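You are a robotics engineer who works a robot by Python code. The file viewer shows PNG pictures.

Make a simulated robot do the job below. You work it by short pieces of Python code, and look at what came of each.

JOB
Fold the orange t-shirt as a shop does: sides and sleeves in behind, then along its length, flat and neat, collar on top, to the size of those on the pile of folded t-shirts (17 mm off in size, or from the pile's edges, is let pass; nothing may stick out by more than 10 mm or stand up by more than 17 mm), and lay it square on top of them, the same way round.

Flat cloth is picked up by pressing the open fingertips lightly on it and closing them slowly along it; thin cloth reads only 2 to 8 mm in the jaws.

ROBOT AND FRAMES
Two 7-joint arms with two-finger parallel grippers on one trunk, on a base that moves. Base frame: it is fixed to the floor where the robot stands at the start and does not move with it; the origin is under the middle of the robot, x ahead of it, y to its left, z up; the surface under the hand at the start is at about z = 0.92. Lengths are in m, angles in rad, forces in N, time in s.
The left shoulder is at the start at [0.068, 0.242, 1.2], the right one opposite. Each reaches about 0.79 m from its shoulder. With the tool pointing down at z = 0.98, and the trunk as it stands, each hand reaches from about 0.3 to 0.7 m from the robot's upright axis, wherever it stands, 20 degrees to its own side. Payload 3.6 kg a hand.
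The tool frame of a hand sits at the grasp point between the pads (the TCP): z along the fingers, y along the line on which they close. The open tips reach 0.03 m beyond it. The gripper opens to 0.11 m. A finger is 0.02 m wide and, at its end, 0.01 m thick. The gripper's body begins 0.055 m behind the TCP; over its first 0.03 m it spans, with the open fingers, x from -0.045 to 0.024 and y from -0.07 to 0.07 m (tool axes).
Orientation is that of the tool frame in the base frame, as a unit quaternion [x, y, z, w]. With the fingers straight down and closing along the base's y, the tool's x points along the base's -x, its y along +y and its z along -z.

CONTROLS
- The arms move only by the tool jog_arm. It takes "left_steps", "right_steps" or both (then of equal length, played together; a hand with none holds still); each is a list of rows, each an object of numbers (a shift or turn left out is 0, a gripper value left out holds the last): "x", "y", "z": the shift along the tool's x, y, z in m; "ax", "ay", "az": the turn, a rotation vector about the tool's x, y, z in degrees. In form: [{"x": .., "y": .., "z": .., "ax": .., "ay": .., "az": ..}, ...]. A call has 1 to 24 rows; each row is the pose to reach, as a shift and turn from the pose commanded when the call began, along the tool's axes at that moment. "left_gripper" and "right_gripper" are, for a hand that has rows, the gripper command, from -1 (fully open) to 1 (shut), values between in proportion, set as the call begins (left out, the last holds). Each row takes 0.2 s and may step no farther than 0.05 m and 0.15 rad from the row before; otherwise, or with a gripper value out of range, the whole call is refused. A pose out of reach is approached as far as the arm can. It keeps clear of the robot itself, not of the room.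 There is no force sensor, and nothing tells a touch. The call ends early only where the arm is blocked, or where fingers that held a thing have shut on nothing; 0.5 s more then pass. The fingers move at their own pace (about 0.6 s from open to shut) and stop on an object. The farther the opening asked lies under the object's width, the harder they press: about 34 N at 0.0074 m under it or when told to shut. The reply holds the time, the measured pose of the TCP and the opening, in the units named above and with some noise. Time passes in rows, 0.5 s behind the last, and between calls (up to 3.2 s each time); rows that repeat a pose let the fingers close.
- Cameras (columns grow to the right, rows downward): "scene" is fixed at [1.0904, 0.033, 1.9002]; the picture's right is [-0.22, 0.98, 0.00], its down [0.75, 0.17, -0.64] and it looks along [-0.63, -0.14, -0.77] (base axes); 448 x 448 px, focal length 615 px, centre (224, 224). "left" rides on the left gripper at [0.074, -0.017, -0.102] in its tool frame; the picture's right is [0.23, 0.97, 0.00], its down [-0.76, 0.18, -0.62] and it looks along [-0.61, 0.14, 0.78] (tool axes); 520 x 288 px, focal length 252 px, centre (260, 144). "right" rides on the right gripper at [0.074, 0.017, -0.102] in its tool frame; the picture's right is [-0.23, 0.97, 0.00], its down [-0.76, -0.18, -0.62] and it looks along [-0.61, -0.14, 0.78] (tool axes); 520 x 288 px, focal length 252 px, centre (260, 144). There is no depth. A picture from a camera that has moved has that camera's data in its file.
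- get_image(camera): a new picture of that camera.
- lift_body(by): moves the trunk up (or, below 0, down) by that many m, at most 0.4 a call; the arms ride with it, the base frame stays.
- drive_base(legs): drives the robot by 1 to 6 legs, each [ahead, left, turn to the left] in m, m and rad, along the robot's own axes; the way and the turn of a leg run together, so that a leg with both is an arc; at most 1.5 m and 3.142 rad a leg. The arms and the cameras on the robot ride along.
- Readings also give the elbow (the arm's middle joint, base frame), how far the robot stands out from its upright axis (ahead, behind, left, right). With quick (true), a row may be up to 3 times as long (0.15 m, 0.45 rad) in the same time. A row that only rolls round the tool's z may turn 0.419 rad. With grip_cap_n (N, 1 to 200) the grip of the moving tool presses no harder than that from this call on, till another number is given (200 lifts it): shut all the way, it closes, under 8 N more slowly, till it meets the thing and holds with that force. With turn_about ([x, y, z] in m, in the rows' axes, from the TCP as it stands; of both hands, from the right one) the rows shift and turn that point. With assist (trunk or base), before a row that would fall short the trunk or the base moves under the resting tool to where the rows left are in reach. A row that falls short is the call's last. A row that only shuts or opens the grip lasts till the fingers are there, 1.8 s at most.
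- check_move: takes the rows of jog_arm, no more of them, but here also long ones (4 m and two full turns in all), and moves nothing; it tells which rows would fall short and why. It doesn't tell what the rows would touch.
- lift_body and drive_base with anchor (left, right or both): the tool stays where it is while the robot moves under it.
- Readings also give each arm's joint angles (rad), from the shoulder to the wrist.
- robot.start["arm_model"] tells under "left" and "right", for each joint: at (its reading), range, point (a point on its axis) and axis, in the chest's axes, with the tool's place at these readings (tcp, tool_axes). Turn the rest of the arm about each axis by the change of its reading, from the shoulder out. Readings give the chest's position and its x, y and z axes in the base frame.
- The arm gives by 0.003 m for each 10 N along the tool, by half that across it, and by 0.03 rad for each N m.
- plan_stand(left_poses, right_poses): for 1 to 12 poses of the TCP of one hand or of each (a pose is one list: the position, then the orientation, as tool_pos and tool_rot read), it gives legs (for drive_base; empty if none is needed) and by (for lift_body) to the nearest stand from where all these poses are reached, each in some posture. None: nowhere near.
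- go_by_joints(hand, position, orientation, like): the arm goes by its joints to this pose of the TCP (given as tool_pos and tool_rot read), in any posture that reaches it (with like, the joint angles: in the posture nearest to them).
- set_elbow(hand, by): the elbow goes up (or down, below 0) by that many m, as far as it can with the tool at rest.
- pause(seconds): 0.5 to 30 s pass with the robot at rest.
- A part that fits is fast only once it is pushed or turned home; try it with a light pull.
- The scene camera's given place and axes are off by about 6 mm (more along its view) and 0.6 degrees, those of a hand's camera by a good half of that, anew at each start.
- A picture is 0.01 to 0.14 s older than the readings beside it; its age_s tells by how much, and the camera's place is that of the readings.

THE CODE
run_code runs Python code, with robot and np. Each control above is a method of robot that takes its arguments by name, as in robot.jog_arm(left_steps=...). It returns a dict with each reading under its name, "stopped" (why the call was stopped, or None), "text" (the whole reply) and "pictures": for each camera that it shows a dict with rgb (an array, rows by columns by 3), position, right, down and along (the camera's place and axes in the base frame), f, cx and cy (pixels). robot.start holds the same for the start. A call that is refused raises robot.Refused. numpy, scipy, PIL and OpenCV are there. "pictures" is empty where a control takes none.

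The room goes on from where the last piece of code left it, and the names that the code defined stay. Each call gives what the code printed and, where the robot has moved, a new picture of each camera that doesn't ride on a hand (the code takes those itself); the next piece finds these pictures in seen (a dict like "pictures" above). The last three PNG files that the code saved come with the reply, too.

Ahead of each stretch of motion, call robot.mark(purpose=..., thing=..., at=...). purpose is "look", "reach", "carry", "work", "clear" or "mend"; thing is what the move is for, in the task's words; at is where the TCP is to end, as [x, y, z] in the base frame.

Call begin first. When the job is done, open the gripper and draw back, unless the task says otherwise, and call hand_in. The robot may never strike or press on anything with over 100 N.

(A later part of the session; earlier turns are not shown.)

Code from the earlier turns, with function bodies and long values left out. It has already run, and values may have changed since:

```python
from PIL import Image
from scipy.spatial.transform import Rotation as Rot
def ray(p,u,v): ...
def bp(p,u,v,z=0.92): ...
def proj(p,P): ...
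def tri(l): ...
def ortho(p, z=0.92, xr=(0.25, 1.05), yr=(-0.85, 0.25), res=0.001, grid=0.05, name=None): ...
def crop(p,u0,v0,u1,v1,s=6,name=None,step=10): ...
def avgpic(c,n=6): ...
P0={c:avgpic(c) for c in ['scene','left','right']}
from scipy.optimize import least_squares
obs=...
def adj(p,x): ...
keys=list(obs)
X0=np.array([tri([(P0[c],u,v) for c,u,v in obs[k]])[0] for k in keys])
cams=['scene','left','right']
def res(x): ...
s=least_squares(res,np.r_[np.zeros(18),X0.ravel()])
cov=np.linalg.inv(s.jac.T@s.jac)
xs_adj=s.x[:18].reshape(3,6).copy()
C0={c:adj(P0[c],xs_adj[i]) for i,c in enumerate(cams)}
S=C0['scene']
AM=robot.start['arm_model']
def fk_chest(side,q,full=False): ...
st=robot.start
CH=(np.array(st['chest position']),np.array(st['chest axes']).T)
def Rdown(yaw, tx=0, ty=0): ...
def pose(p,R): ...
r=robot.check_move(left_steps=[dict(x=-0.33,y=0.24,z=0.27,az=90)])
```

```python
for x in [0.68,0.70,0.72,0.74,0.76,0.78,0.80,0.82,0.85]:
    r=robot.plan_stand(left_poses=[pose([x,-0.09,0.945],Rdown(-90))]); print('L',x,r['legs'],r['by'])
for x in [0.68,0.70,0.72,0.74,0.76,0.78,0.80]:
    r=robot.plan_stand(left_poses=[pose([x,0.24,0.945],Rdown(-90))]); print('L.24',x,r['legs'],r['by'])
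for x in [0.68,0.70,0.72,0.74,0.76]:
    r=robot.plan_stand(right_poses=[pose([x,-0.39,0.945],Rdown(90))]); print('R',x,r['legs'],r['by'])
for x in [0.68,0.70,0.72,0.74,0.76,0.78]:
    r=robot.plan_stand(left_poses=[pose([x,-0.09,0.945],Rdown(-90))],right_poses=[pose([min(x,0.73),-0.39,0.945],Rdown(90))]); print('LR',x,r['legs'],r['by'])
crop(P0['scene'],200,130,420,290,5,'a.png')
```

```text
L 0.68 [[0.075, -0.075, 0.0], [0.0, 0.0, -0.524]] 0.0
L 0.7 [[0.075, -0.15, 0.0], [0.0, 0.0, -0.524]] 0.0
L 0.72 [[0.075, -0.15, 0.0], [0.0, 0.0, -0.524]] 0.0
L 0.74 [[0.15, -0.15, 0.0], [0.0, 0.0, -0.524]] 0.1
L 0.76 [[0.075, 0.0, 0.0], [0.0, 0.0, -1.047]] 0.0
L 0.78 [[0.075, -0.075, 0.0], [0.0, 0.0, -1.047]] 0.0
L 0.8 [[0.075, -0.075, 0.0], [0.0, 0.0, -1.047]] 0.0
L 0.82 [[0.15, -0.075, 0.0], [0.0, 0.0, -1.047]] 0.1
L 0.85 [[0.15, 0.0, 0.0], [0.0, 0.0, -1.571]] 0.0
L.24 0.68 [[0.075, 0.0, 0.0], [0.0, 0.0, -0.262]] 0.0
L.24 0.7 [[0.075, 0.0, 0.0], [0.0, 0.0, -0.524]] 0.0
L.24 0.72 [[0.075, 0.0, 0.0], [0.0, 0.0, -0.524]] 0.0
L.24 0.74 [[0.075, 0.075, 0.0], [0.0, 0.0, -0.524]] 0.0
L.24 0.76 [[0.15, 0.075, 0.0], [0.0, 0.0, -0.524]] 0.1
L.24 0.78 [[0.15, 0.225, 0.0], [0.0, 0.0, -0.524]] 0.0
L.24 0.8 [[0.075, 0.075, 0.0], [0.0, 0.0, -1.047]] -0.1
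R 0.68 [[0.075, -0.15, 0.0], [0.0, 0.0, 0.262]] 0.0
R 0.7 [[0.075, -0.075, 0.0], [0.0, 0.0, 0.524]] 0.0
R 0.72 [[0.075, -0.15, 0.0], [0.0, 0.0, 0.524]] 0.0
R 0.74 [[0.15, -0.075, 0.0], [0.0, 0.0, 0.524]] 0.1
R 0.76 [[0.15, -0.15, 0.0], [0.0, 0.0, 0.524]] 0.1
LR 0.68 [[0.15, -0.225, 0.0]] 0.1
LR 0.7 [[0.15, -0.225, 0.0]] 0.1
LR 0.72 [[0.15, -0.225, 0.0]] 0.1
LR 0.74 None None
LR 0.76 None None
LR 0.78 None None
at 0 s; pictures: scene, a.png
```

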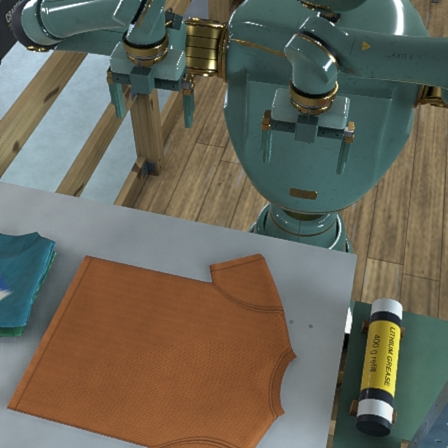

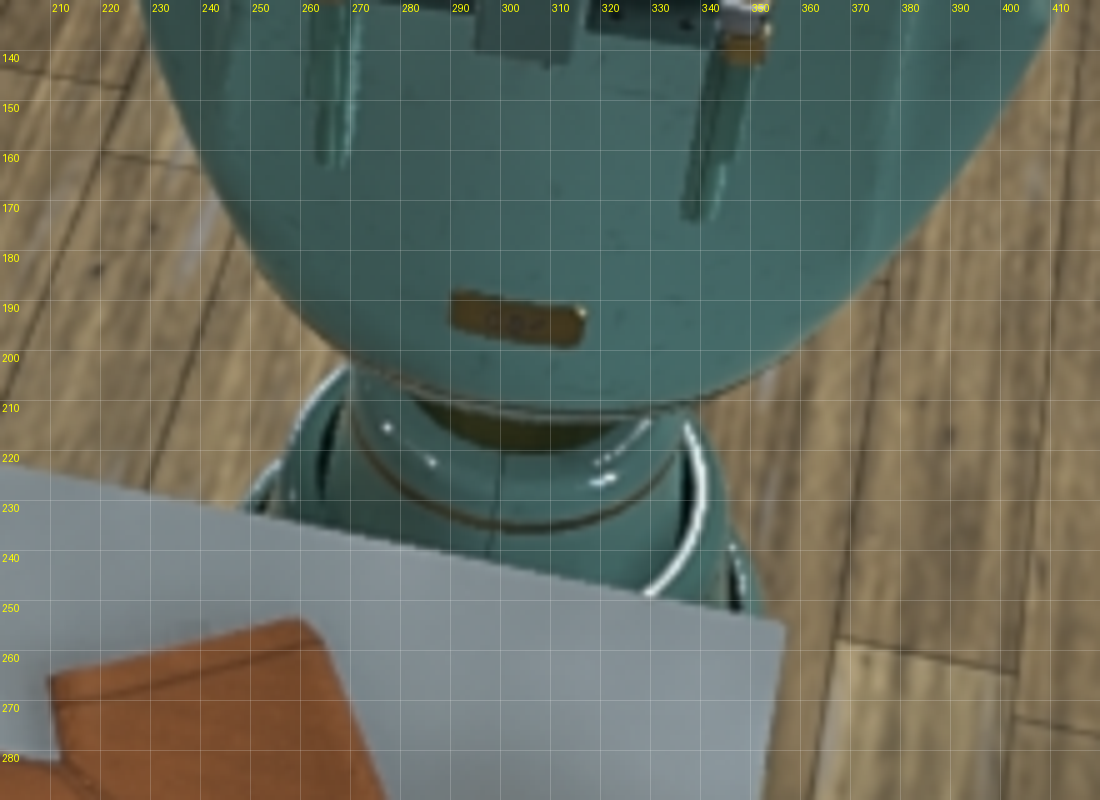

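```python
def chest_at(bx,by,h,dz=0):
    Rz=Rot.from_euler('z',h,degrees=True).as_matrix()
    return (np.array([bx,by,dz])+Rz@CH[0],Rz@CH[1])
def ik(side,p,R,ch,q0,it=150,null=0.02):
    rg=np.array(AM[side]['range']); q=np.array(q0,float)
    pc=ch[1].T@(np.array(p)-ch[0]); Rc=ch[1].T@R
    for k in range(it):
        P,Rr,pts,axs=fk_chest(side,q,True)
        e=np.r_[pc-P,0.3*Rot.from_matrix(Rc@Rr.T).as_rotvec()]
        J=np.vstack([np.cross(axs,P-pts).T,0.3*axs.T])
        Ji=J.T@np.linalg.inv(J@J.T+1e-4*np.eye(6))
        m=np.minimum(q-rg[:,0],rg[:,1]-q); g=np.where(m<0.5,(0.5-m)*np.sign(rg.mean(1)-q),0)
        dq=Ji@e+(np.eye(7)-Ji@J)@g*null*(k<it-5)
        dq*=min(1,0.2/np.abs(dq).max()) if np.abs(dq).max()>0 else 1
        q=np.clip(q+dq,rg[:,0],rg[:,1])
        if np.linalg.norm(e)<1e-4 and k>8: break
    P,Rr,pts,axs=fk_chest(side,q,True)
    return q,np.linalg.norm(pc-P),np.linalg.norm(Rot.from_matrix(Rc@Rr.T).as_rotvec()),ch[0]+pts@ch[1].T
from scipy.spatial.transform import Slerp
def track(side,q0,ch,wps,n=10,verbose=True):
    q=np.array(q0,float); P,R=fk_chest(side,q); p0=ch[0]+ch[1]@P; R0=ch[1]@R
    for p1,R1 in wps:
        sl=Slerp([0,1],Rot.from_matrix([R0,R1])); worst=0
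        for t in np.linspace(0,1,n+1)[1:]:
            q,e,er,pts=ik(side,p0+(np.array(p1)-p0)*t,sl(t).as_matrix(),ch,q,it=30,null=0.2); worst=max(worst,e,0.3*er)
        if verbose: print(side,np.round(p1,3),'q',q.round(2),'err %.3f'%worst,'elbow',pts[3].round(2))
        p0,R0=np.array(p1),R1
    return q
ch=chest_at(0,-0.25,0)
for yaw in (-60,120):
    print('left yaw',yaw)
    track('left',st['left_joint angles'],ch,[([0.38,-0.1,0.95],Rdown(yaw)),([0.28,-0.1,0.98],Rdown(yaw)),([0.53,-0.1,0.96],Rdown(yaw))])
for yaw in (87,-93):
    print('right yaw',yaw)
    track('right',st['right_joint angles'],ch,[([0.44,-0.39,0.95],Rdown(yaw)),([0.34,-0.39,0.98],Rdown(yaw)),([0.45,-0.39,0.96],Rdown(yaw)),([0.63,-0.39,0.95],Rdown(yaw))])
print(bp(S,150,172,0),bp(S,130,205,0))
# finger tips in hand cameras
for sd in ['left','right']:
    p=P0[sd]; T=np.array(st[sd+'_tool_pos']); R=Rot.from_quat(st[sd+'_tool_rot']).as_matrix()
    print(sd,[proj(p,T+R@np.array([x,y,0.03])).round(1) for y in(-0.055,0.055) for x in (0.01,-0.01)])
```

```text
left yaw -60
left [ 0.38 -0.1   0.95] q [ 1.47  0.74 -1.52  2.18  1.99 -1.93  1.01] err 0.000 elbow [0.31 0.18 1.14]
left [ 0.28 -0.1   0.98] q [ 1.58  0.77 -1.58  2.51  2.07 -1.94  1.36] err 0.010 elbow [0.31 0.19 1.17]
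left [ 0.53 -0.1   0.96] q [ 1.48  0.53 -1.4   1.53  2.03 -1.98  0.59] err 0.000 elbow [0.35 0.12 1.14]
left yaw 120
left [ 0.38 -0.1   0.95] q [ 2.58 -0.04 -2.57  2.23  2.58 -0.31  3.  ] err 0.111 elbow [ 0.29 -0.04  1.42]
left [ 0.28 -0.1   0.98] q [ 2.8  -0.17 -2.57  2.51  2.73 -0.09  2.97] err 0.108 elbow [ 0.23 -0.08  1.46]
left [ 0.53 -0.1   0.96] q [ 2.23  0.17 -2.57  1.53  2.63 -0.94  3.  ] err 0.097 elbow [0.35 0.03 1.34]
right yaw 87
right [ 0.44 -0.39  0.95] q [ 2.16  0.43 -2.35  1.93 -1.61  1.07 -3.  ] err 0.208 elbow [ 0.34 -0.6   1.31]
right [ 0.34 -0.39  0.98] q [ 2.39  0.41 -2.42  2.33 -1.63  0.92 -3.  ] err 0.197 elbow [ 0.31 -0.6   1.37]
right [ 0.45 -0.39  0.96] q [ 2.16  0.44 -2.32  1.9  -1.6   1.12 -3.  ] err 0.225 elbow [ 0.34 -0.61  1.31]
right [ 0.63 -0.39  0.95] q [ 1.8   0.17 -2.11  0.83 -1.57  1.5  -3.  ] err 0.456 elbow [ 0.38 -0.52  1.22]
right yaw -93
right [ 0.44 -0.39  0.95] q [ 1.46  0.65 -1.47  1.93 -2.4   1.95 -0.88] err 0.000 elbow [ 0.33 -0.66  1.14]
right [ 0.34 -0.39  0.98] q [ 1.52  0.73 -1.49  2.33 -2.36  2.   -0.59] err 0.000 elbow [ 0.32 -0.68  1.16]
right [ 0.45 -0.39  0.96] q [ 1.53  0.64 -1.52  1.89 -2.33  1.9  -0.88] err 0.000 elbow [ 0.33 -0.65  1.16]
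right [ 0.63 -0.39  0.95] q [ 1.59  0.21 -1.55  0.81 -2.21  1.8  -1.48] err 0.000 elbow [ 0.38 -0.53  1.17]
[-0.69752127 -0.69570296  0.        ] [-0.49500779 -0.72137078  0.        ]
left [array([166.9,  70.3]), array([166.8, 101.8]), array([352.4, 110. ]), array([338.7, 135.7])]
right [array([167.6, 110. ]), array([181.4, 135.9]), array([354.9,  70. ]), array([354.9, 101.9])]
at 0 s; pictures: none, as the robot has not moved
```

```python
ortho(C0['scene'],z=0,xr=(-1.5,0.6),yr=(-1.8,0.6),res=0.003,grid=0.2,name='a.png')
ortho(C0['right'],z=0,xr=(-1.5,0.6),yr=(-1.8,0.6),res=0.003,grid=0.2,name='b.png')
for y in [-0.5,-0.6,-0.7,-0.8,-0.9,-1.0]:
    r=robot.plan_stand(left_poses=[pose([0.6,y+0.07,0.98],Rdown(-83))],right_poses=[pose([0.6,y-0.07,0.98],Rdown(-263))]); print('LR',y,r['legs'],r['by'])
r=robot.plan_stand(left_poses=[pose([0.62,-0.47,1.18],Rdown(-83)),pose([0.42,-0.49,0.98],Rdown(-83))],right_poses=[pose([0.63,-0.61,1.18],Rdown(-263)),pose([0.44,-0.63,0.98],Rdown(-263))]); print(r['text'])
crop(P0['scene'],0,0,230,230,4,'c.png',20)
```

```text
LR -0.5 [[0.15, -0.45, 0.0]] 0.1
LR -0.6 [[0.15, -0.45, 0.0], [0.0, 0.0, -0.262]] 0.1
LR -0.7 [[0.15, -0.45, 0.0], [0.0, 0.0, -0.262]] 0.1
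LR -0.8 None None
LR -0.9 None None
LR -1.0 None None
legs: [[0.15, -0.45, 0.0]]
by: 0.1
at 0 s; pictures: scene, a.png, b.png, c.png
```

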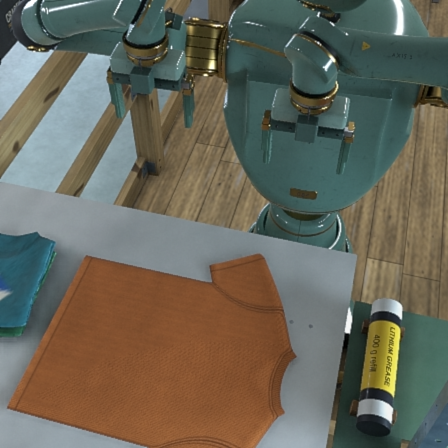

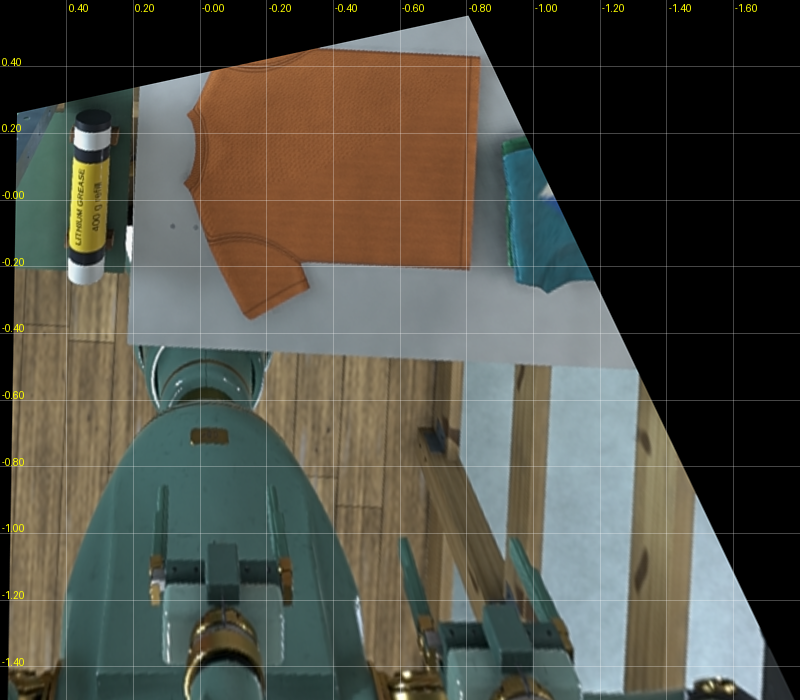

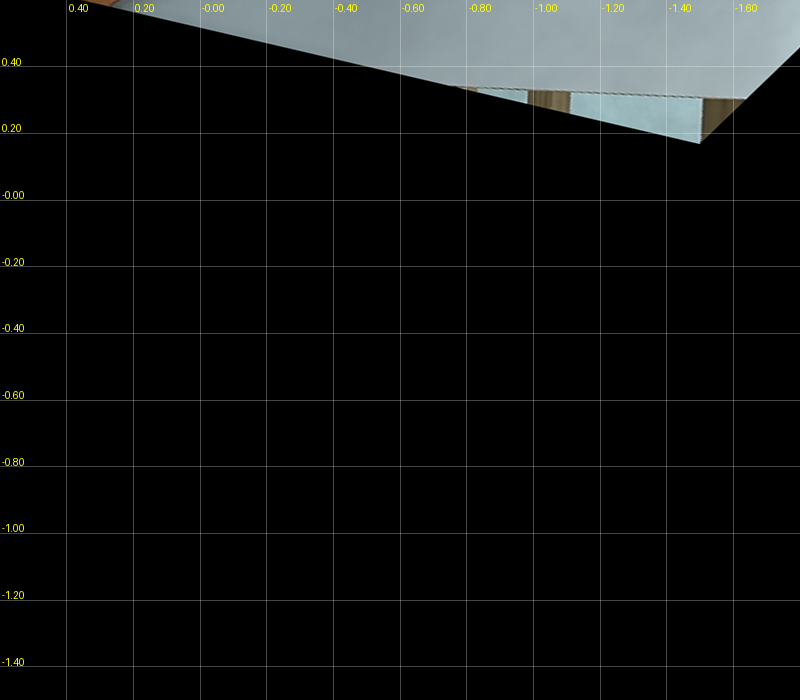

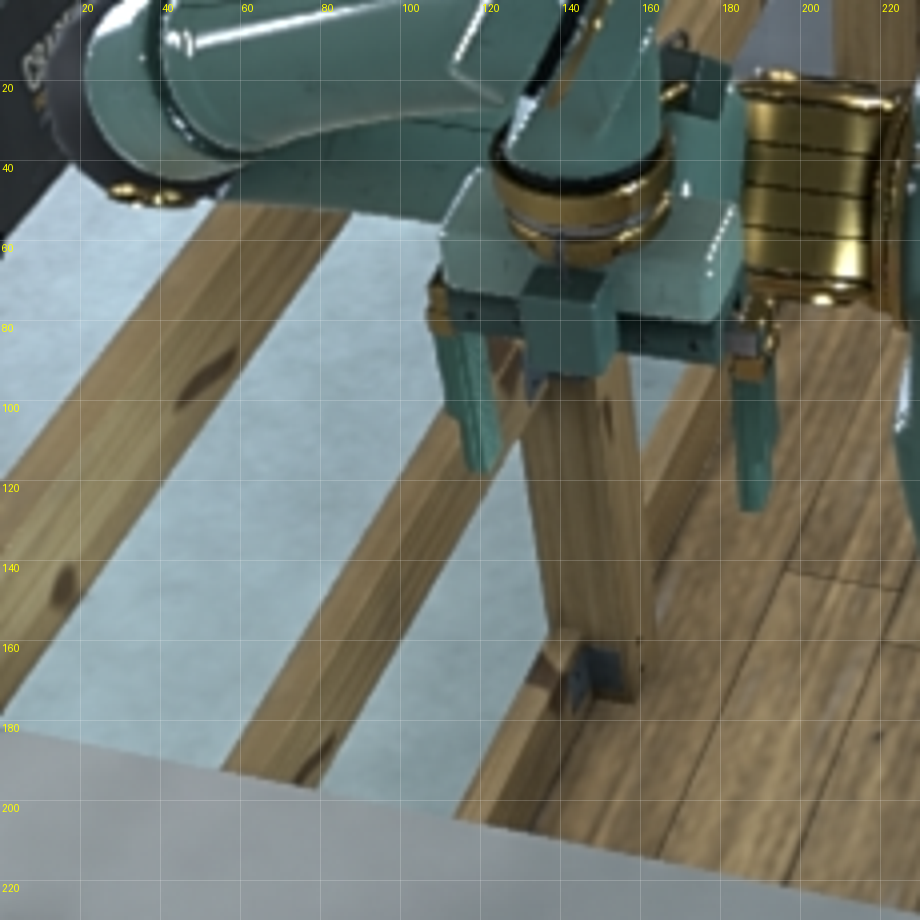

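```python
for uv in [(17,40),(0,65),(5,10),(57,52),(55,192),(170,5)]:
    o,d=ray(S,*uv); print(uv,[ (o+d*(y-o[1])/d[1]).round(2) for y in (-0.55,-0.72,-1.0,-1.5)], bp(S,*uv,0).round(2))
for z in (0.5,0.9,1.0,1.1): print(z,[proj(S,[x,-0.72,z]).round() for x in (-0.7,-0.3,0,0.25)])
crop(P0['scene'],0,0,80,100,10,'a.png',20)
crop(P0['right'],0,0,200,288,4,'b.png',20)
```

```text
(17, 40) [array([ 0.21, -0.55,  1.26]), array([-0.05, -0.72,  1.07]), array([-0.47, -1.  ,  0.76]), array([-1.23, -1.5 ,  0.21])] [-1.51 -1.69  0.  ]
(0, 65) [array([ 0.28, -0.55,  1.26]), array([ 0.05, -0.72,  1.07]), array([-0.34, -1.  ,  0.76]), array([-1.03, -1.5 ,  0.2 ])] [-1.28 -1.68  0.  ]
(5, 10) [array([ 0.22, -0.55,  1.33]), array([-0.04, -0.72,  1.16]), array([-0.45, -1.  ,  0.88]), array([-1.2 , -1.5 ,  0.38])] [-1.78 -1.88 -0.  ]
(57, 52) [array([ 0.08, -0.55,  1.15]), array([-0.21, -0.72,  0.93]), array([-0.7 , -1.  ,  0.56]), array([-1.57, -1.5 , -0.08])] [-1.45 -1.43  0.  ]
(55, 192) [array([ 0.24, -0.55,  0.88]), array([-0.01, -0.72,  0.59]), array([-0.42, -1.  ,  0.1 ]), array([-1.15, -1.5 , -0.78])] [-0.5  -1.05  0.  ]
(170, 5) [array([-0.71, -0.55,  0.8 ]), array([-1.24, -0.72,  0.48]), array([-2.11, -1.  , -0.05]), array([-3.66, -1.5 , -1.  ])] [-2.02 -0.97  0.  ]
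0.5 [array([131.,  76.]), array([ 94., 148.]), array([ 60., 214.]), array([ 26., 281.])]
0.9 [array([116., -26.]), array([71., 43.]), array([ 27., 110.]), array([-19., 180.])]
1.0 [array([112., -57.]), array([64., 11.]), array([17., 77.]), array([-33., 147.])]
1.1 [array([107., -90.]), array([ 56., -24.]), array([ 5., 41.]), array([-49., 110.])]
at 0 s; pictures: a.png, b.png
```

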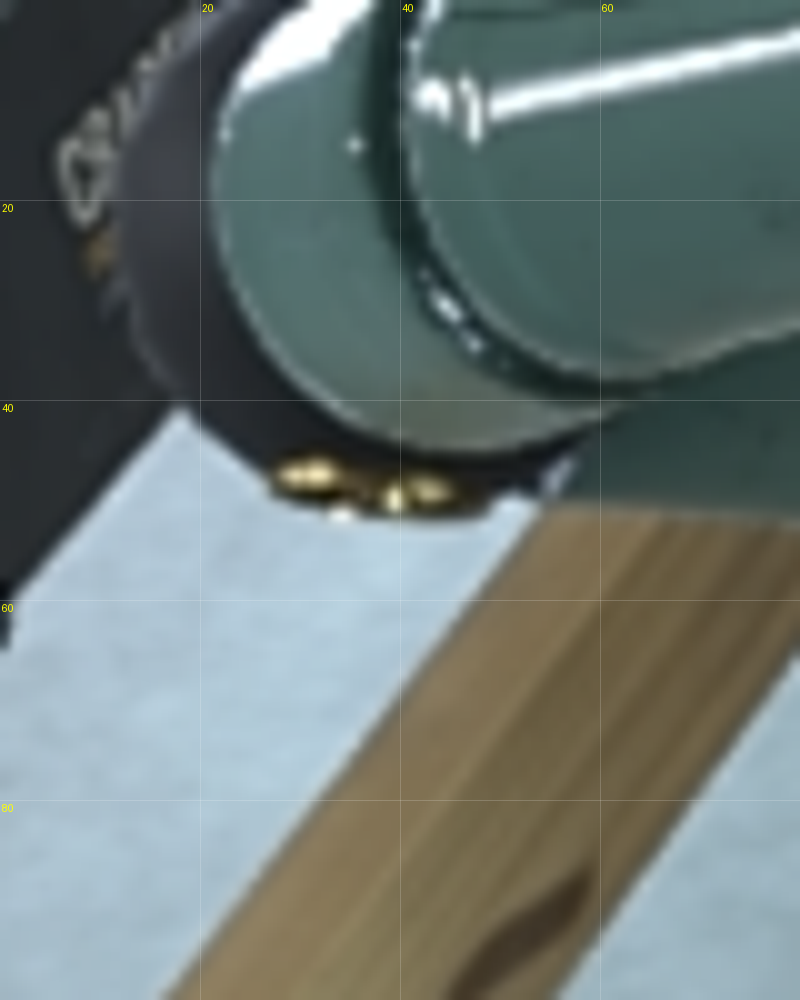

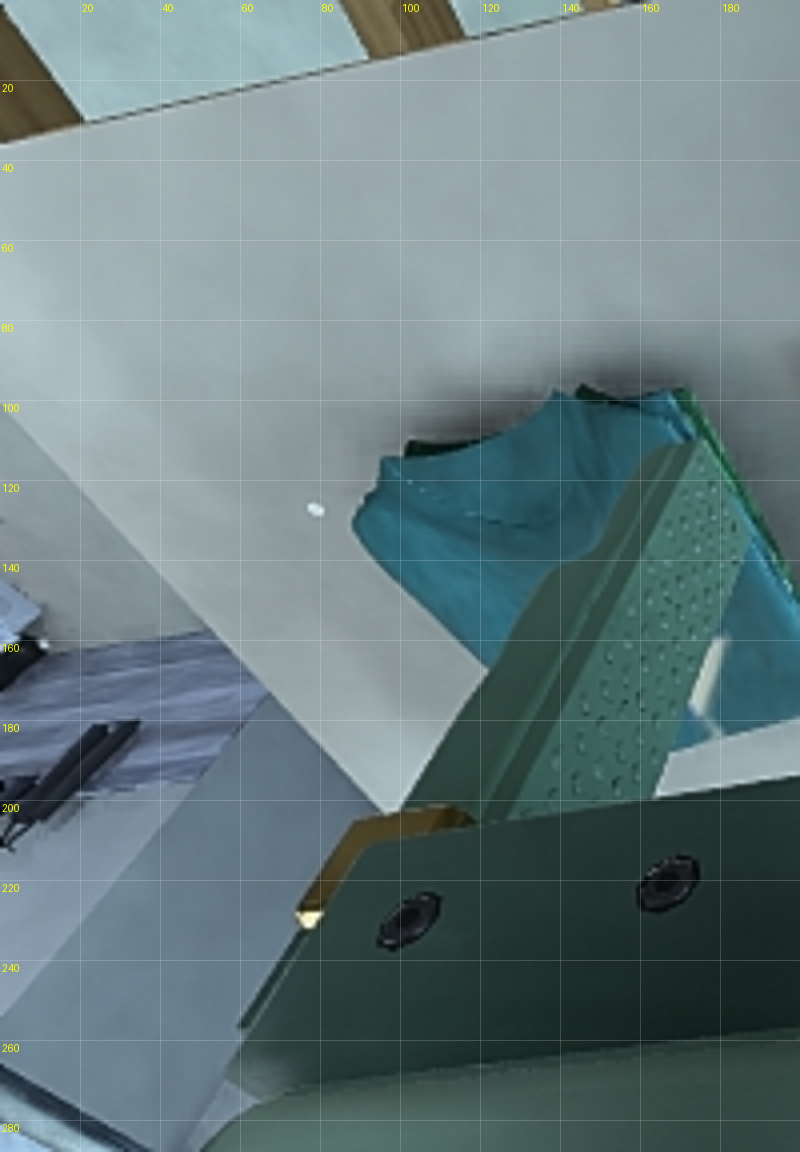

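```python
KEYS=['time_s','left_tool_pos','left_tool_rot','left_gripper_width','left_joint angles','left_elbow','right_tool_pos','right_tool_rot','right_gripper_width','right_joint angles','right_elbow','robot x, y, heading','chest position','stopped']
def show(r):
    for k in KEYS:
        if k in r: print(k,r[k])
robot.mark(purpose='reach',thing='orange t-shirt, near sleeve and hem corner',at=[0.38,-0.10,0.95])
r=robot.drive_base(legs=[[0.0,-0.21,0.0]]); print(r['text']); last=r
P1={c:avgpic(c) for c in ['scene','left','right']}
g=robot.get_image(camera='left'); print(g.keys())
def save2(p,name,s=2):
    im=Image.fromarray(p['rgb']); im.resize((im.width*s,im.height*s),Image.LANCZOS).save(name)
save2(P1['left'],'a.png');save2(P1['right'],'b.png')
```

```text
time_s: 2.0
left_tool_pos: [0.348, -0.2148, 1.2213]
left_tool_rot: [0.004, 1.0, 0.0, -0.002]
left_gripper_width: 0.11
left_joint angles: [2.379, 0.225, -1.6, 1.758, 2.859, -1.915, 2.133]
left_elbow: [0.311, 0.071, 1.393]
right_tool_pos: [0.3173, -0.4745, 1.2411]
right_tool_rot: [0.001, 1.0, -0.004, 0.002]
right_gripper_width: 0.11
right_joint angles: [2.29, 1.059, -1.374, 2.14, -1.979, 2.608, -2.96]
right_elbow: [0.214, -0.7121, 1.3031]
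trunk travel left (down, up): [-0.316, 0.448]
robot x, y, heading: [0.0003, -0.2117, 0.001]
stands out: [0.41, 0.27, 0.34, 0.56]
chest position: [0.0487, -0.2115, 1.2022]
chest axes: [[0.9909, 0.0007, -0.1343], [-0.0008, 1.0, -0.0007], [0.1343, 0.0008, 0.9909]]
dict_keys(['stopped', 'text', 'taken', 'pictures'])
at 2 s; pictures: scene, a.png, b.png
```

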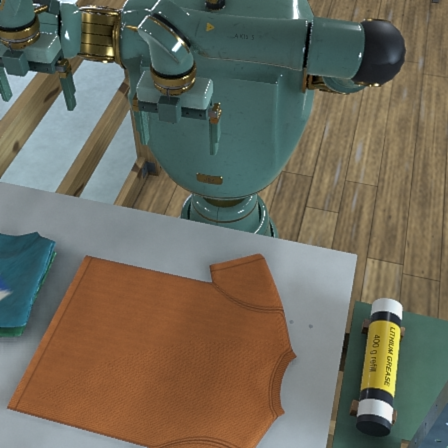

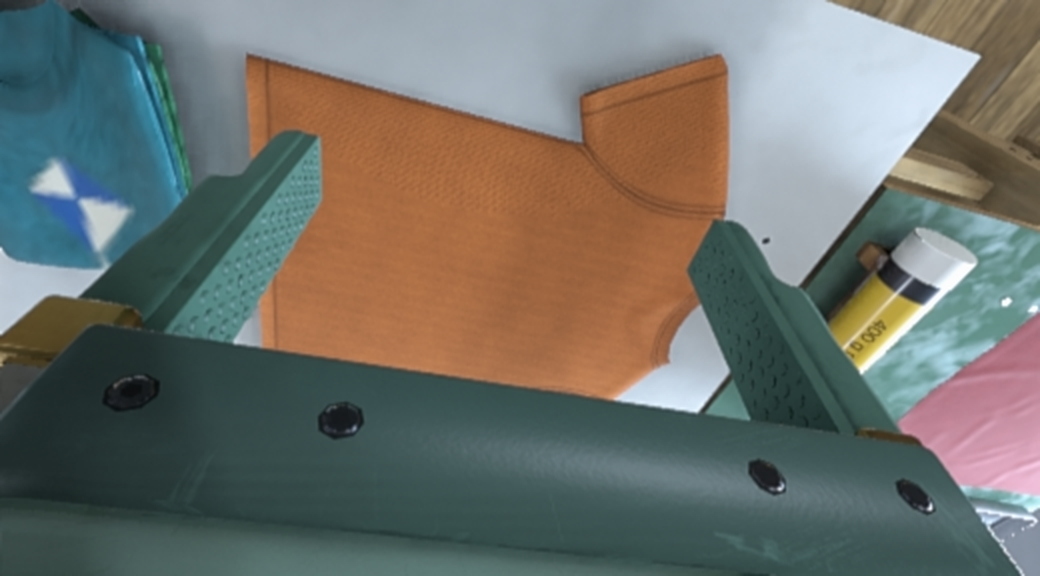

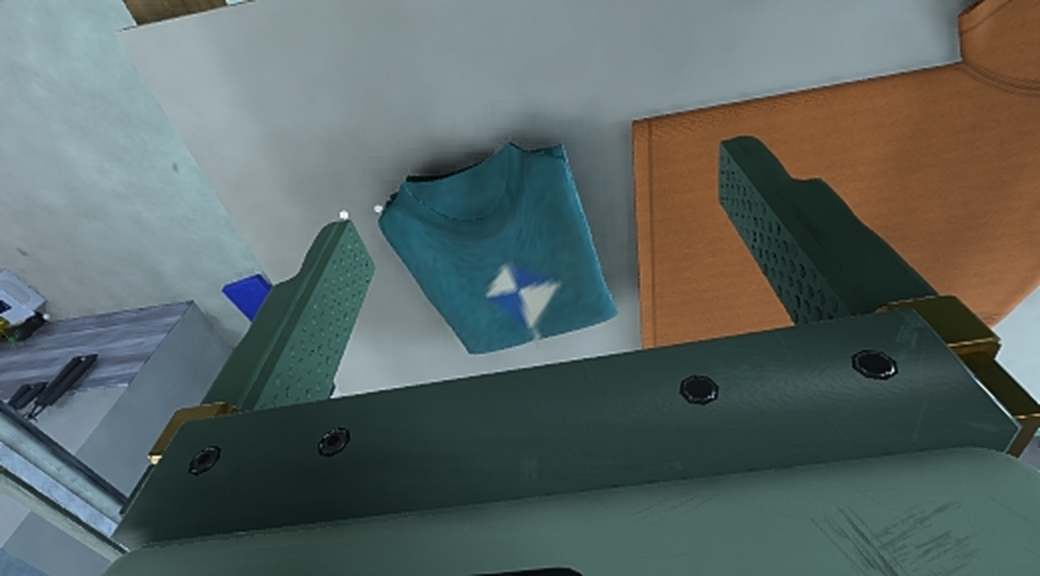

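```python
crop(P1['right'],155,50,345,190,6,'a.png')
crop(P1['left'],0,0,190,140,6,'b.png')
crop(P1['left'],275,10,500,200,5,'c.png')
```

```text
at 2 s; pictures: a.png, b.png, c.png
```

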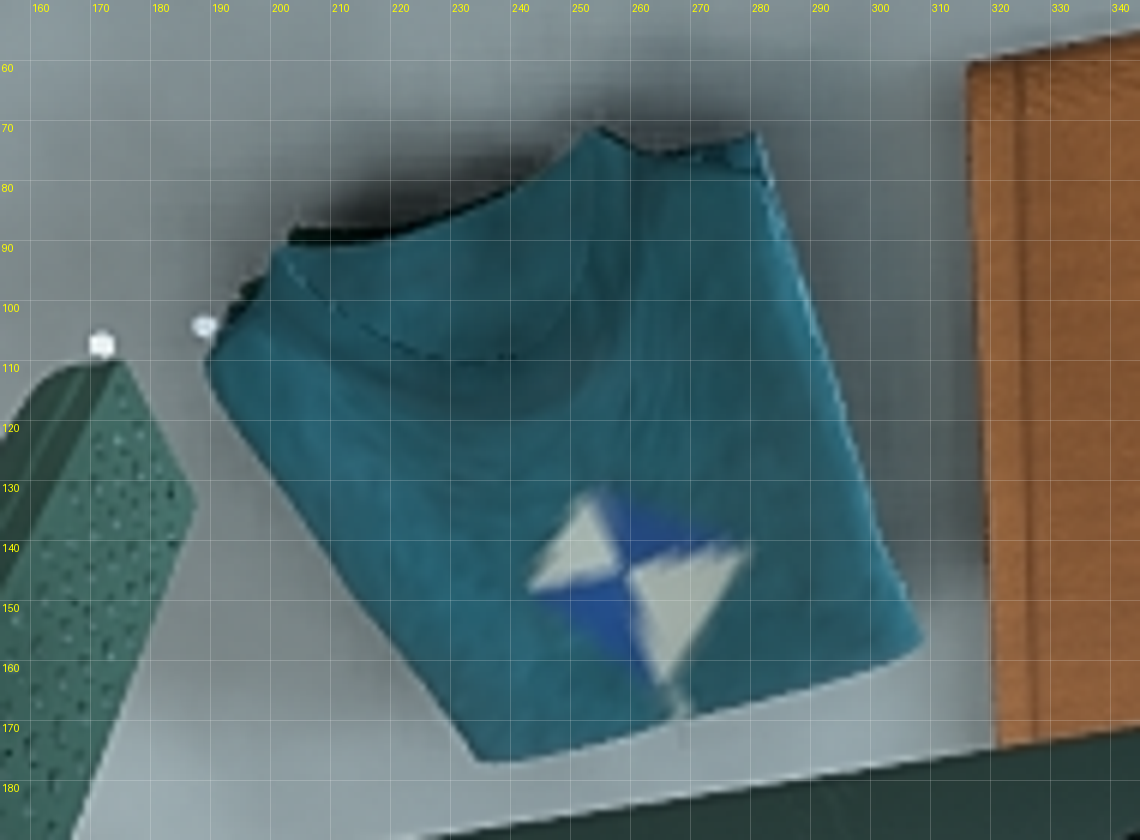

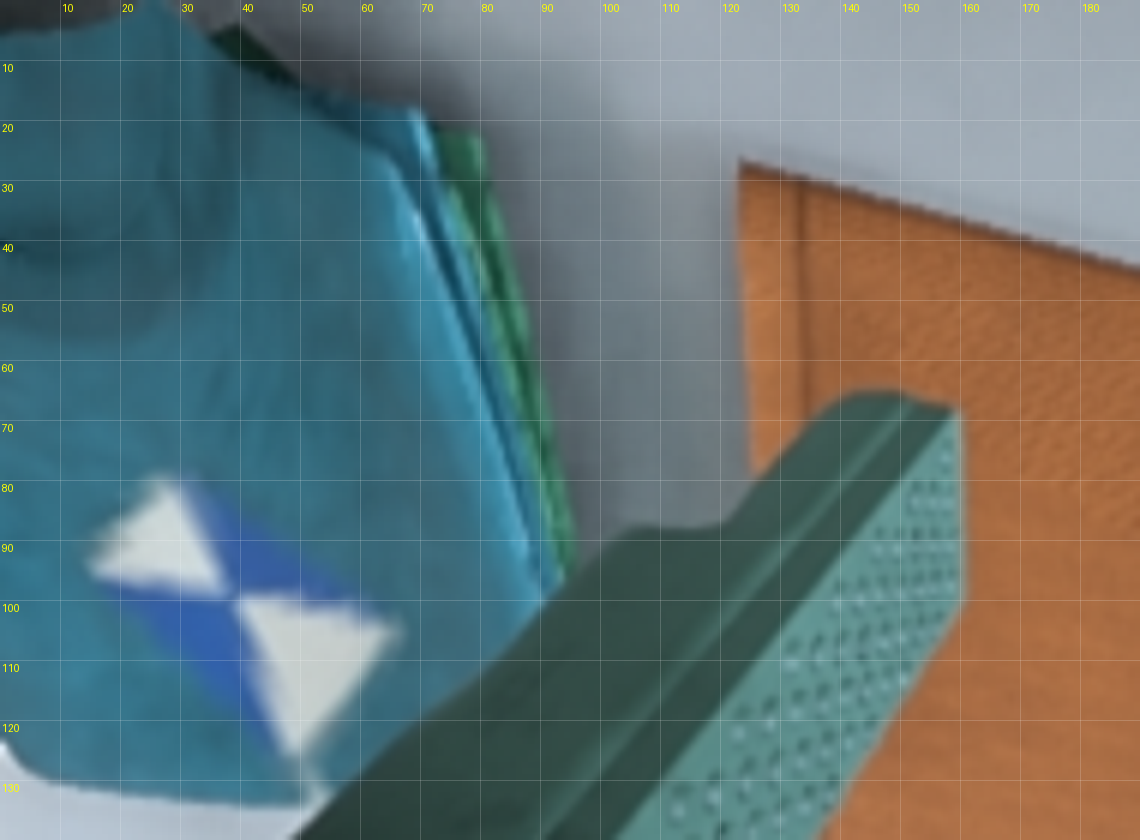

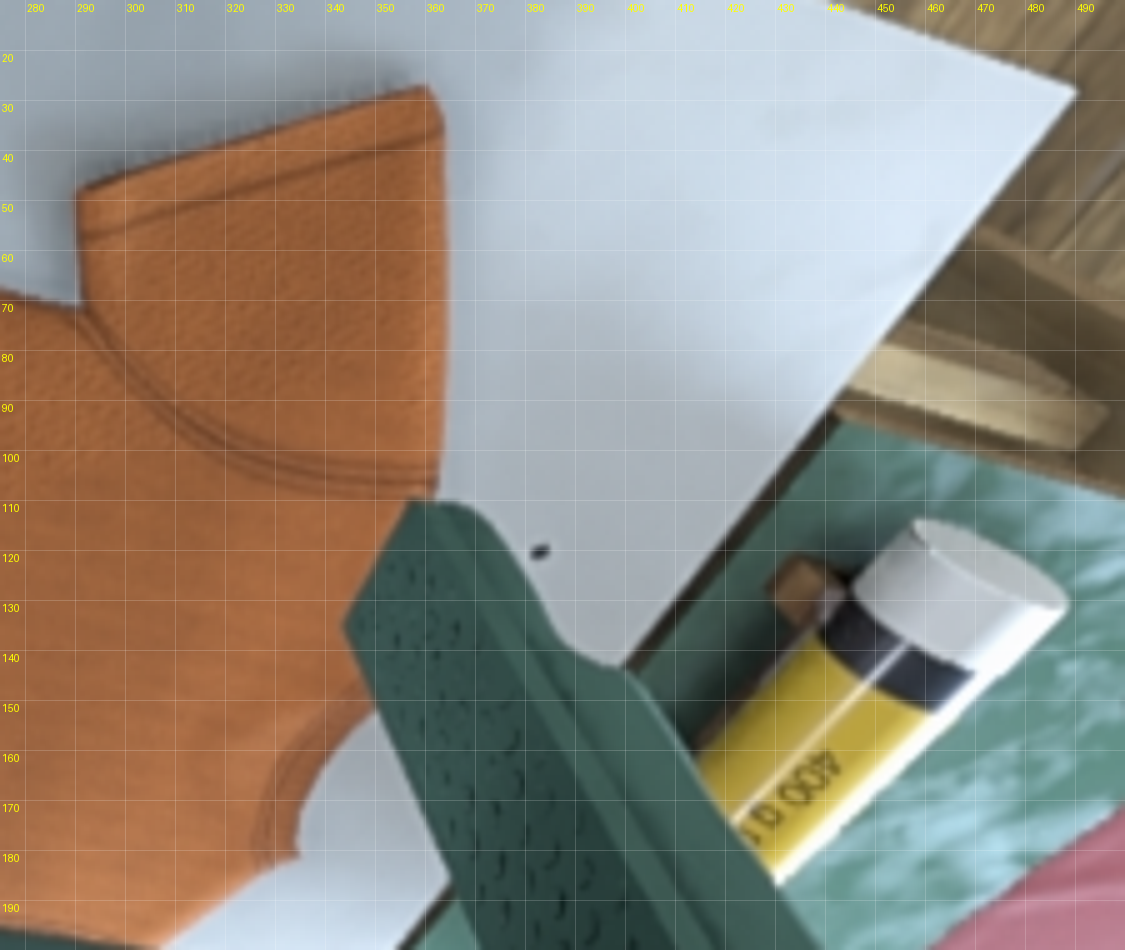

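```python
crop(P1['right'],345,0,520,125,6,'a.png')
crop(P0['left'],325,85,405,165,10,'b.png')
crop(P0['right'],430,45,520,125,10,'c.png')
```

```text
at 2 s; pictures: a.png, b.png, c.png
```

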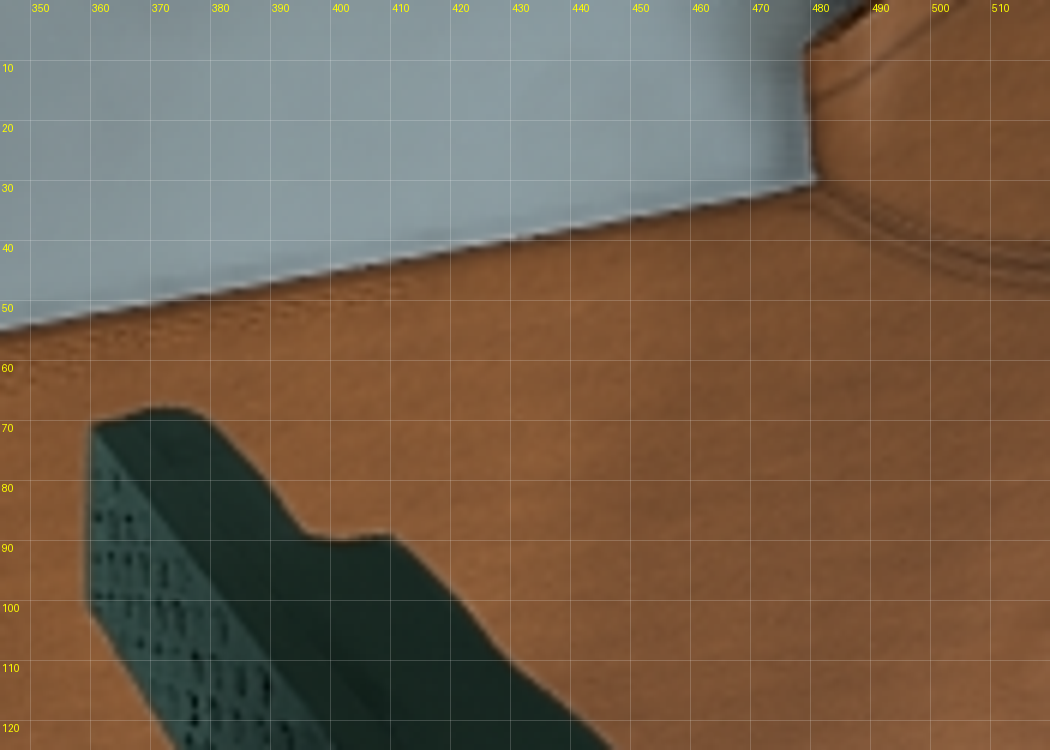

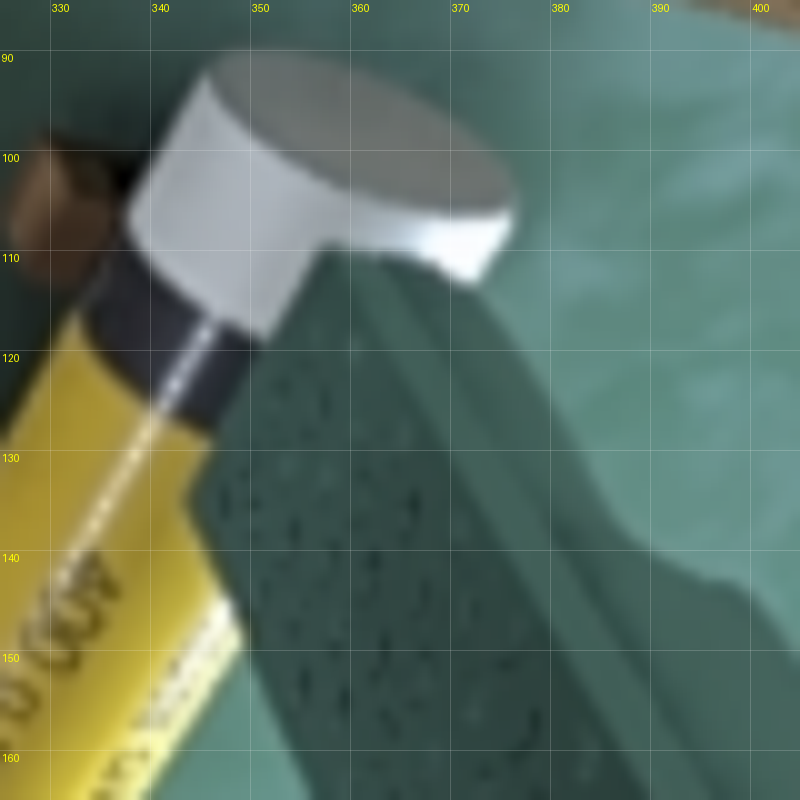

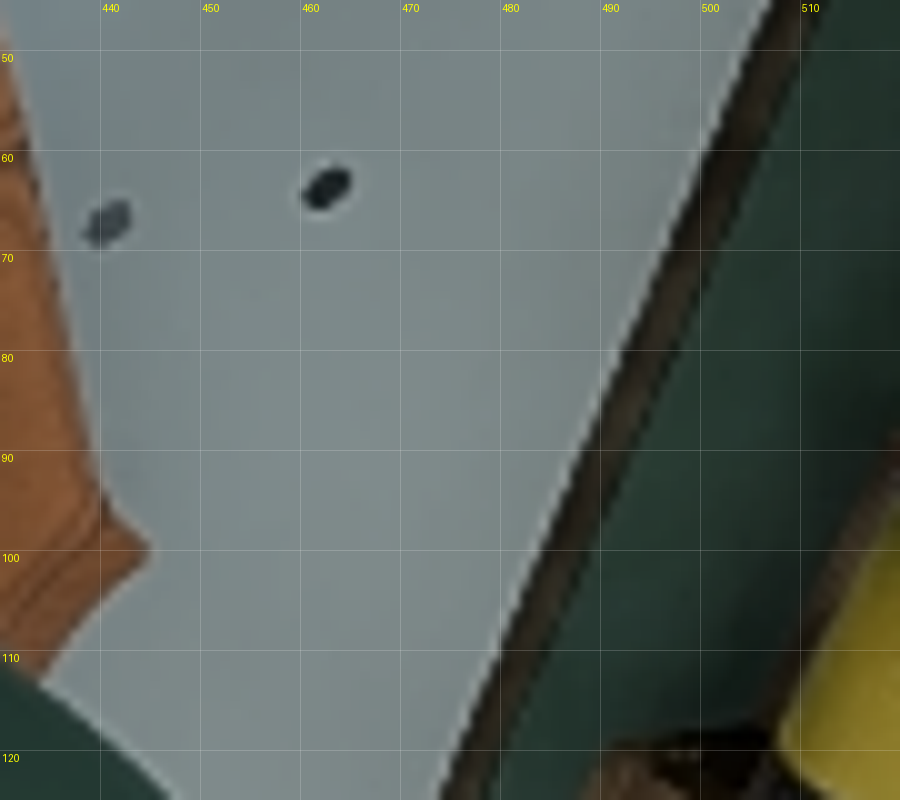

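```python
V={'S':('scene',P0['scene'],'S'),'L0':('left',P0['left'],'LA'),'R0':('right',P0['right'],'RA'),'L1':('left',P1['left'],'LA'),'R1':('right',P1['right'],'RA')}
OB={
'd1':[('S',291.4,321.8),('L0',255.8,93.1),('R0',440.8,67.2)],
'd2':[('S',310.7,326.2),('L0',275.4,98.1),('R0',462.7,63.7),('L1',383,120.3)],
'w1':[('R0',78.8,127.3),('R1',189,104.3)],
'tc':[('S',357,255),('L1',490.8,28.2)],
'colN':[('S',296.8,356.4),('L0',258,127.8),('R0',445.2,100.3)],
'colF':[('S',284.8,412.5),('L0',245,166.3),('L1',335.2,181.3)],
'hemN':[('S',86.3,255.2),('R0',201,86.2),('R1',316.2,60.3),('L1',123,26.7)],
'slvLo':[('S',209.3,265.3),('L0',147.8,14.7),('R0',337,40.5),('L1',290,48),('R1',478.8,7.7)],
'pit':[('S',211.8,282.2),('L0',159.3,42.3),('R0',346.3,59.8),('L1',291.6,71.4),('R1',481,30.5)],
'sh':[('S',283.6,310.2),('L0',248,82),('R0',432.8,59),('L1',362.6,106.3)],
'pcol':[('S',37,231.8),('R0',138.5,97.3),('R1',254.3,71)],
'pcol2':[('R0',95,114.3),('R1',201,91)],
'psh':[('S',55.5,241.8),('R0',167.5,97.5),('R1',281,72),('L1',69.5,18)],
'gsh':[('S',56.7,252.8),('R0',172.3,97),('L1',79.5,22.3)],
'gcol':[('R0',145.3,96),('L1',39.5,4.3)],
'pstar':[('S',13,292),('R0',180.5,158.5),('R1',280.3,141.7),('L1',67,104.8)],
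'pctr':[('R1',258.8,145.3),('L1',38.5,99.5)],
}
TIPS={'left':[((0.01,-0.055),(159.8,68)),((-0.01,-0.055),(160.8,100)),((0.01,0.055),(357.2,109.3)),((-0.01,0.055),(343.3,135))],
      'right':[((0.01,-0.055),(175.5,109.7)),((-0.01,-0.055),(188,133.5)),((0.01,0.055),(360,70.5)),((-0.01,0.055),(359,101))]}
CT={}
for sd in ['left','right']:
    p=P0[sd]; T=np.array(st[sd+'_tool_pos']); R=Rot.from_quat(st[sd+'_tool_rot']).as_matrix()
    CT[sd]=dict(position=np.array([0.074,-0.017 if sd=='left' else 0.017,-0.102]),right=R.T@p['right'],down=R.T@p['down'],along=R.T@p['along'],f=p['f'],cx=260,cy=144)
    print(sd,R.T@(p['position']-T))
def adjc(p,x,fs=0):
    B=np.array([p['right'],p['down'],p['along']]).T
    U,_,Vt=np.linalg.svd(B);B=U@Vt
    q=dict(p); q['position']=np.array(p['position'])+B@x[:3]
    B2=B@Rot.from_rotvec(x[3:6]).as_matrix()
    q['right'],q['down'],q['along']=B2.T; q['f']=p['f']*(1+fs)
    return q
def projk(p,P,k=0):
    uv=proj(p,P); c=np.array([p['cx'],p['cy']]); n=(uv-c)/p['f']
    return c+(uv-c)*(1+k*np.sum(n*n,-1,keepdims=True))
TABLE=['d1','d2','w1','tc']; 
def bundle(fsig=1e-5,ksig=1e-5,verbose=True):
    keys=[k for k in OB if len(OB[k])>1]; groups=sorted(set(v[2] for v in V.values())-{'S'}); vs=[k for k in V if k!='S']
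    X0=np.array([tri([(V[c][1],u,v) for c,u,v in OB[k]])[0] for k in keys])
    n0=18+6+2; n1=n0+6*len(groups); n2=n1+3*len(vs)
    def cams_(x):
        C={}
        for k,(c,p,g) in V.items():
            i=cams.index(c); q=adjc(p,x[6*i:6*i+6],x[18+i])
            if g!='S':
                j=groups.index(g); q=adj(q,x[n0+6*j:n0+6*j+6]); j=vs.index(k); q['position']=q['position']+x[n1+3*j:n1+3*j+3]
            q['k']=x[21+i]; C[k]=q
        return C
    def res(x):
        C=cams_(x); X=x[n2:].reshape(-1,3); r=[]
        for k,Xi in zip(keys,X):
            for c,u,v in OB[k]: r+=list((projk(C[c],Xi,C[c]['k'])-[u,v])/(0.4 if k in TABLE else 0.8))
        for sd in ['left','right']:
            i=cams.index(sd); q=adjc(CT[sd],x[6*i:6*i+6],x[18+i])
            for (a,b),uv in TIPS[sd]: r+=list((projk(q,[a,b+np.sign(b)*x[25],0.03],x[21+i])-uv)/1.2)
        r+=list(x[0:3]/0.005)+list(x[3:6]/0.008)
        for i in (1,2): r+=list(x[6*i:6*i+3]/0.003)+list(x[6*i+3:6*i+6]/0.005)
        r+=list(x[18:21]/fsig)+list(x[21:24]/ksig)+[(x[24]-0.92)/0.01,x[25]/0.002]
        G=x[n0:n1].reshape(-1,6); r+=list(G[:,:3].ravel()/0.002)+list(G[:,3:].ravel()/0.004)+list(x[n1:n2]/0.0006)
        r+=[(X[keys.index(k),2]-x[24])/0.0004 for k in TABLE if k in keys]
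        return np.array(r)
    x0=np.r_[np.zeros(n2),X0.ravel()]; x0[24]=0.917
    s=least_squares(res,x0,x_scale=1e-3); x=s.x; cov=np.linalg.inv(s.jac.T@s.jac)
    C=cams_(x); X=dict(zip(keys,x[n2:].reshape(-1,3)))
    print('cost',round(s.cost,1),'table',x[24].round(4),np.sqrt(cov[24,24]).round(4),'f',x[18:21].round(4),'k',x[21:24].round(4),'gap',x[25].round(4))
    if verbose:
        print(x[:18].reshape(3,6).round(4)); print(dict(zip(groups,x[n0:n1].reshape(-1,6).round(4))))
        for k in keys: print(k,X[k].round(4),[(c,*(projk(C[c],X[k],C[c]['k'])-[u,v]).round(1).tolist()) for c,u,v in OB[k]])
    return x,C,X
xb,CB,XB=bundle()
bundle(0.02,1e-5,False);bundle(0.02,0.05,False);
```

```text
left [ 0.07477341 -0.01759709 -0.10280145]
right [ 0.07393036  0.01754041 -0.10164062]
cost 151.1 table 0.9329 0.0026 f [0. 0. 0.] k [-0.  0.  0.] gap 0.0005
[[-0.0035 -0.007   0.0068  0.0035  0.0052 -0.0269]
 [-0.0023 -0.0021  0.0056 -0.0108  0.0127  0.0051]
 [-0.0078  0.0017 -0.0035  0.0053  0.0254  0.0091]]
{'LA': array([ 0.0005,  0.0039, -0.0004,  0.0124, -0.005 ,  0.0052]), 'RA': array([ 0.0009, -0.003 , -0.    ,  0.0184, -0.0009,  0.0033])}
d1 [0.4773 0.0294 0.9323] [('S', -0.1, -0.8), ('L0', -0.2, 0.5), ('R0', 0.4, 0.2)]
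d2 [0.4788 0.0647 0.9325] [('S', -0.3, -0.4), ('L0', -0.1, 0.3), ('R0', 0.0, -0.0), ('L1', 0.3, 0.3)]
w1 [ 0.4388 -0.6363  0.9335] [('R0', 2.5, -0.5), ('R1', -2.4, -0.2)]
tc [0.2966 0.1318 0.9331] [('S', 0.3, 0.3), ('L1', -0.3, -0.3)]
colN [0.5464 0.05   0.9338] [('S', -0.3, -0.1), ('L0', 0.3, 0.5), ('R0', -0.2, -0.4)]
colF [0.6517 0.0463 0.9325] [('S', -0.8, 0.1), ('L0', 0.5, 0.4), ('L1', 0.6, -0.4)]
hemN [ 0.4195 -0.3918  0.9168] [('S', 0.2, 0.4), ('R0', -1.5, 0.1), ('R1', 0.7, 0.2), ('L1', 0.4, -0.1)]
slvLo [ 0.3913 -0.1449  0.9284] [('S', 0.9, 0.7), ('L0', -0.8, -1.0), ('R0', 0.5, -0.1), ('L1', 0.1, 0.1), ('R1', -0.0, 0.9)]
pit [ 0.4274 -0.1305  0.9273] [('S', 1.0, 0.5), ('L0', -0.9, -0.5), ('R0', 0.2, -0.1), ('L1', 0.1, 0.4), ('R1', -0.2, 0.2)]
sh [0.4586 0.012  0.9327] [('S', 0.1, 0.2), ('L0', -0.3, -0.3), ('R0', 0.1, 0.4), ('L1', 0.3, -0.1)]
pcol [ 0.4046 -0.4988  0.9385] [('S', 0.3, 0.9), ('R0', -1.4, 0.0), ('R1', 0.9, 0.1)]
pcol2 [ 0.4263 -0.6059  0.9195] [('R0', -0.0, -0.0), ('R1', 0.0, 0.0)]
psh [ 0.4179 -0.454   0.9354] [('S', 0.4, 1.2), ('R0', -2.9, 0.1), ('R1', 1.6, -0.2), ('L1', 0.3, 0.3)]
gsh [ 0.4275 -0.4513  0.9172] [('S', 0.1, -0.1), ('R0', -1.5, 0.2), ('L1', 0.9, 0.3)]
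gcol [ 0.4032 -0.4793  0.9482] [('R0', -0.2, 0.8), ('L1', 0.4, -0.5)]
pstar [ 0.5531 -0.4796  0.9488] [('S', -1.6, -0.2), ('R0', 0.1, 1.4), ('R1', 1.3, -1.2), ('L1', 0.3, -0.9)]
pctr [ 0.5592 -0.5276  0.9423] [('R1', 0.0, 0.1), ('L1', 0.0, -0.0)]
cost 147.4 table 0.9278 0.0035 f [0.0083 0.0195 0.019 ] k [-0.  0.  0.] gap -0.0001
cost 119.2 table 0.9172 0.0039 f [0.0155 0.034  0.0223] k [-0.0446  0.0304  0.0452] gap -0.0005
at 2 s; pictures: none, as the robot has not moved
```

```python
OB['w1']=[('R0',78.8,127.3),('R1',172,107.3)]
xb,CB,XB=bundle()
bundle(0.02,1e-5,False);bundle(0.02,0.05,False);
```

```text
cost 15.7 table 0.9168 0.0027 f [-0.  0. -0.] k [-0.  0. -0.] gap 0.001
[[-0.0035 -0.0022 -0.0007  0.0062 -0.0005  0.0053]
 [-0.0002 -0.0009  0.0048 -0.0034  0.0003  0.0007]
 [-0.0036  0.0013 -0.0053  0.0016  0.0025  0.0003]]
{'LA': array([ 0.0007,  0.0012, -0.0021,  0.0006, -0.0016,  0.0022]), 'RA': array([-0.0006, -0.0006,  0.0019,  0.0026,  0.0005,  0.0002])}
d1 [0.4795 0.0197 0.9168] [('S', -0.1, -0.1), ('L0', 0.1, 0.1), ('R0', -0.0, 0.0)]
d2 [0.4814 0.0557 0.9168] [('S', -0.1, -0.0), ('L0', -0.0, 0.0), ('R0', 0.0, -0.0), ('L1', 0.1, 0.0)]
w1 [ 0.4472 -0.6893  0.9169] [('R0', 0.2, -0.1), ('R1', -0.1, 0.0)]
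tc [0.2974 0.1268 0.9169] [('S', 0.2, -0.1), ('L1', -0.2, -0.0)]
colN [0.5495 0.0393 0.9197] [('S', -0.0, -0.0), ('L0', 0.1, 0.2), ('R0', -0.1, -0.1)]
colF [0.6561 0.034  0.9188] [('S', -0.2, 0.0), ('L0', 0.1, 0.1), ('L1', 0.1, -0.1)]
hemN [ 0.4156 -0.4044  0.9213] [('S', 0.0, -0.2), ('R0', -0.3, -0.1), ('R1', -0.2, 0.2), ('L1', 0.4, 0.1)]
slvLo [ 0.3901 -0.1572  0.922 ] [('S', -0.1, 0.4), ('L0', -0.0, -0.3), ('R0', -0.0, 0.0), ('L1', -0.1, -0.2), ('R1', 0.4, 0.2)]
pit [ 0.4267 -0.143   0.92  ] [('S', 0.2, 0.3), ('L0', -0.2, -0.1), ('R0', -0.2, -0.1), ('L1', -0.1, 0.2), ('R1', 0.2, -0.1)]
sh [0.4601 0.0019 0.9199] [('S', -0.1, 0.1), ('L0', -0.0, -0.3), ('R0', 0.1, 0.5), ('L1', 0.2, -0.3)]
pcol [ 0.3993 -0.5097  0.9487] [('S', 0.4, -0.1), ('R0', 0.2, -0.1), ('R1', -0.4, 0.3)]
pcol2 [ 0.4134 -0.6086  0.948 ] [('R0', 0.0, 0.0), ('R1', -0.0, -0.0)]
psh [ 0.4132 -0.4654  0.9428] [('S', 0.5, 0.6), ('R0', -1.4, -0.2), ('R1', 0.5, -0.1), ('L1', -0.0, 0.4)]
gsh [ 0.4232 -0.4649  0.9224] [('S', -0.2, -0.2), ('R0', -0.3, -0.3), ('L1', 0.3, 0.3)]
gcol [ 0.4077 -0.5089  0.9301] [('R0', -0.1, 0.2), ('L1', 0.1, -0.1)]
pstar [ 0.5487 -0.4927  0.9554] [('S', -0.6, -0.2), ('R0', 1.3, 0.5), ('R1', 0.1, -0.5), ('L1', -0.4, -0.4)]
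pctr [ 0.5516 -0.5374  0.9522] [('R1', -0.0, -0.0), ('L1', -0.0, 0.0)]
cost 14.4 table 0.9166 0.0036 f [-0.0015  0.0091 -0.0069] k [-0.  0. -0.] gap 0.001
cost 13.1 table 0.9149 0.0039 f [ 0.002   0.0103 -0.0017] k [-0.0152  0.0126 -0.0008] gap 0.0008
at 2 s; pictures: none, as the robot has not moved
```

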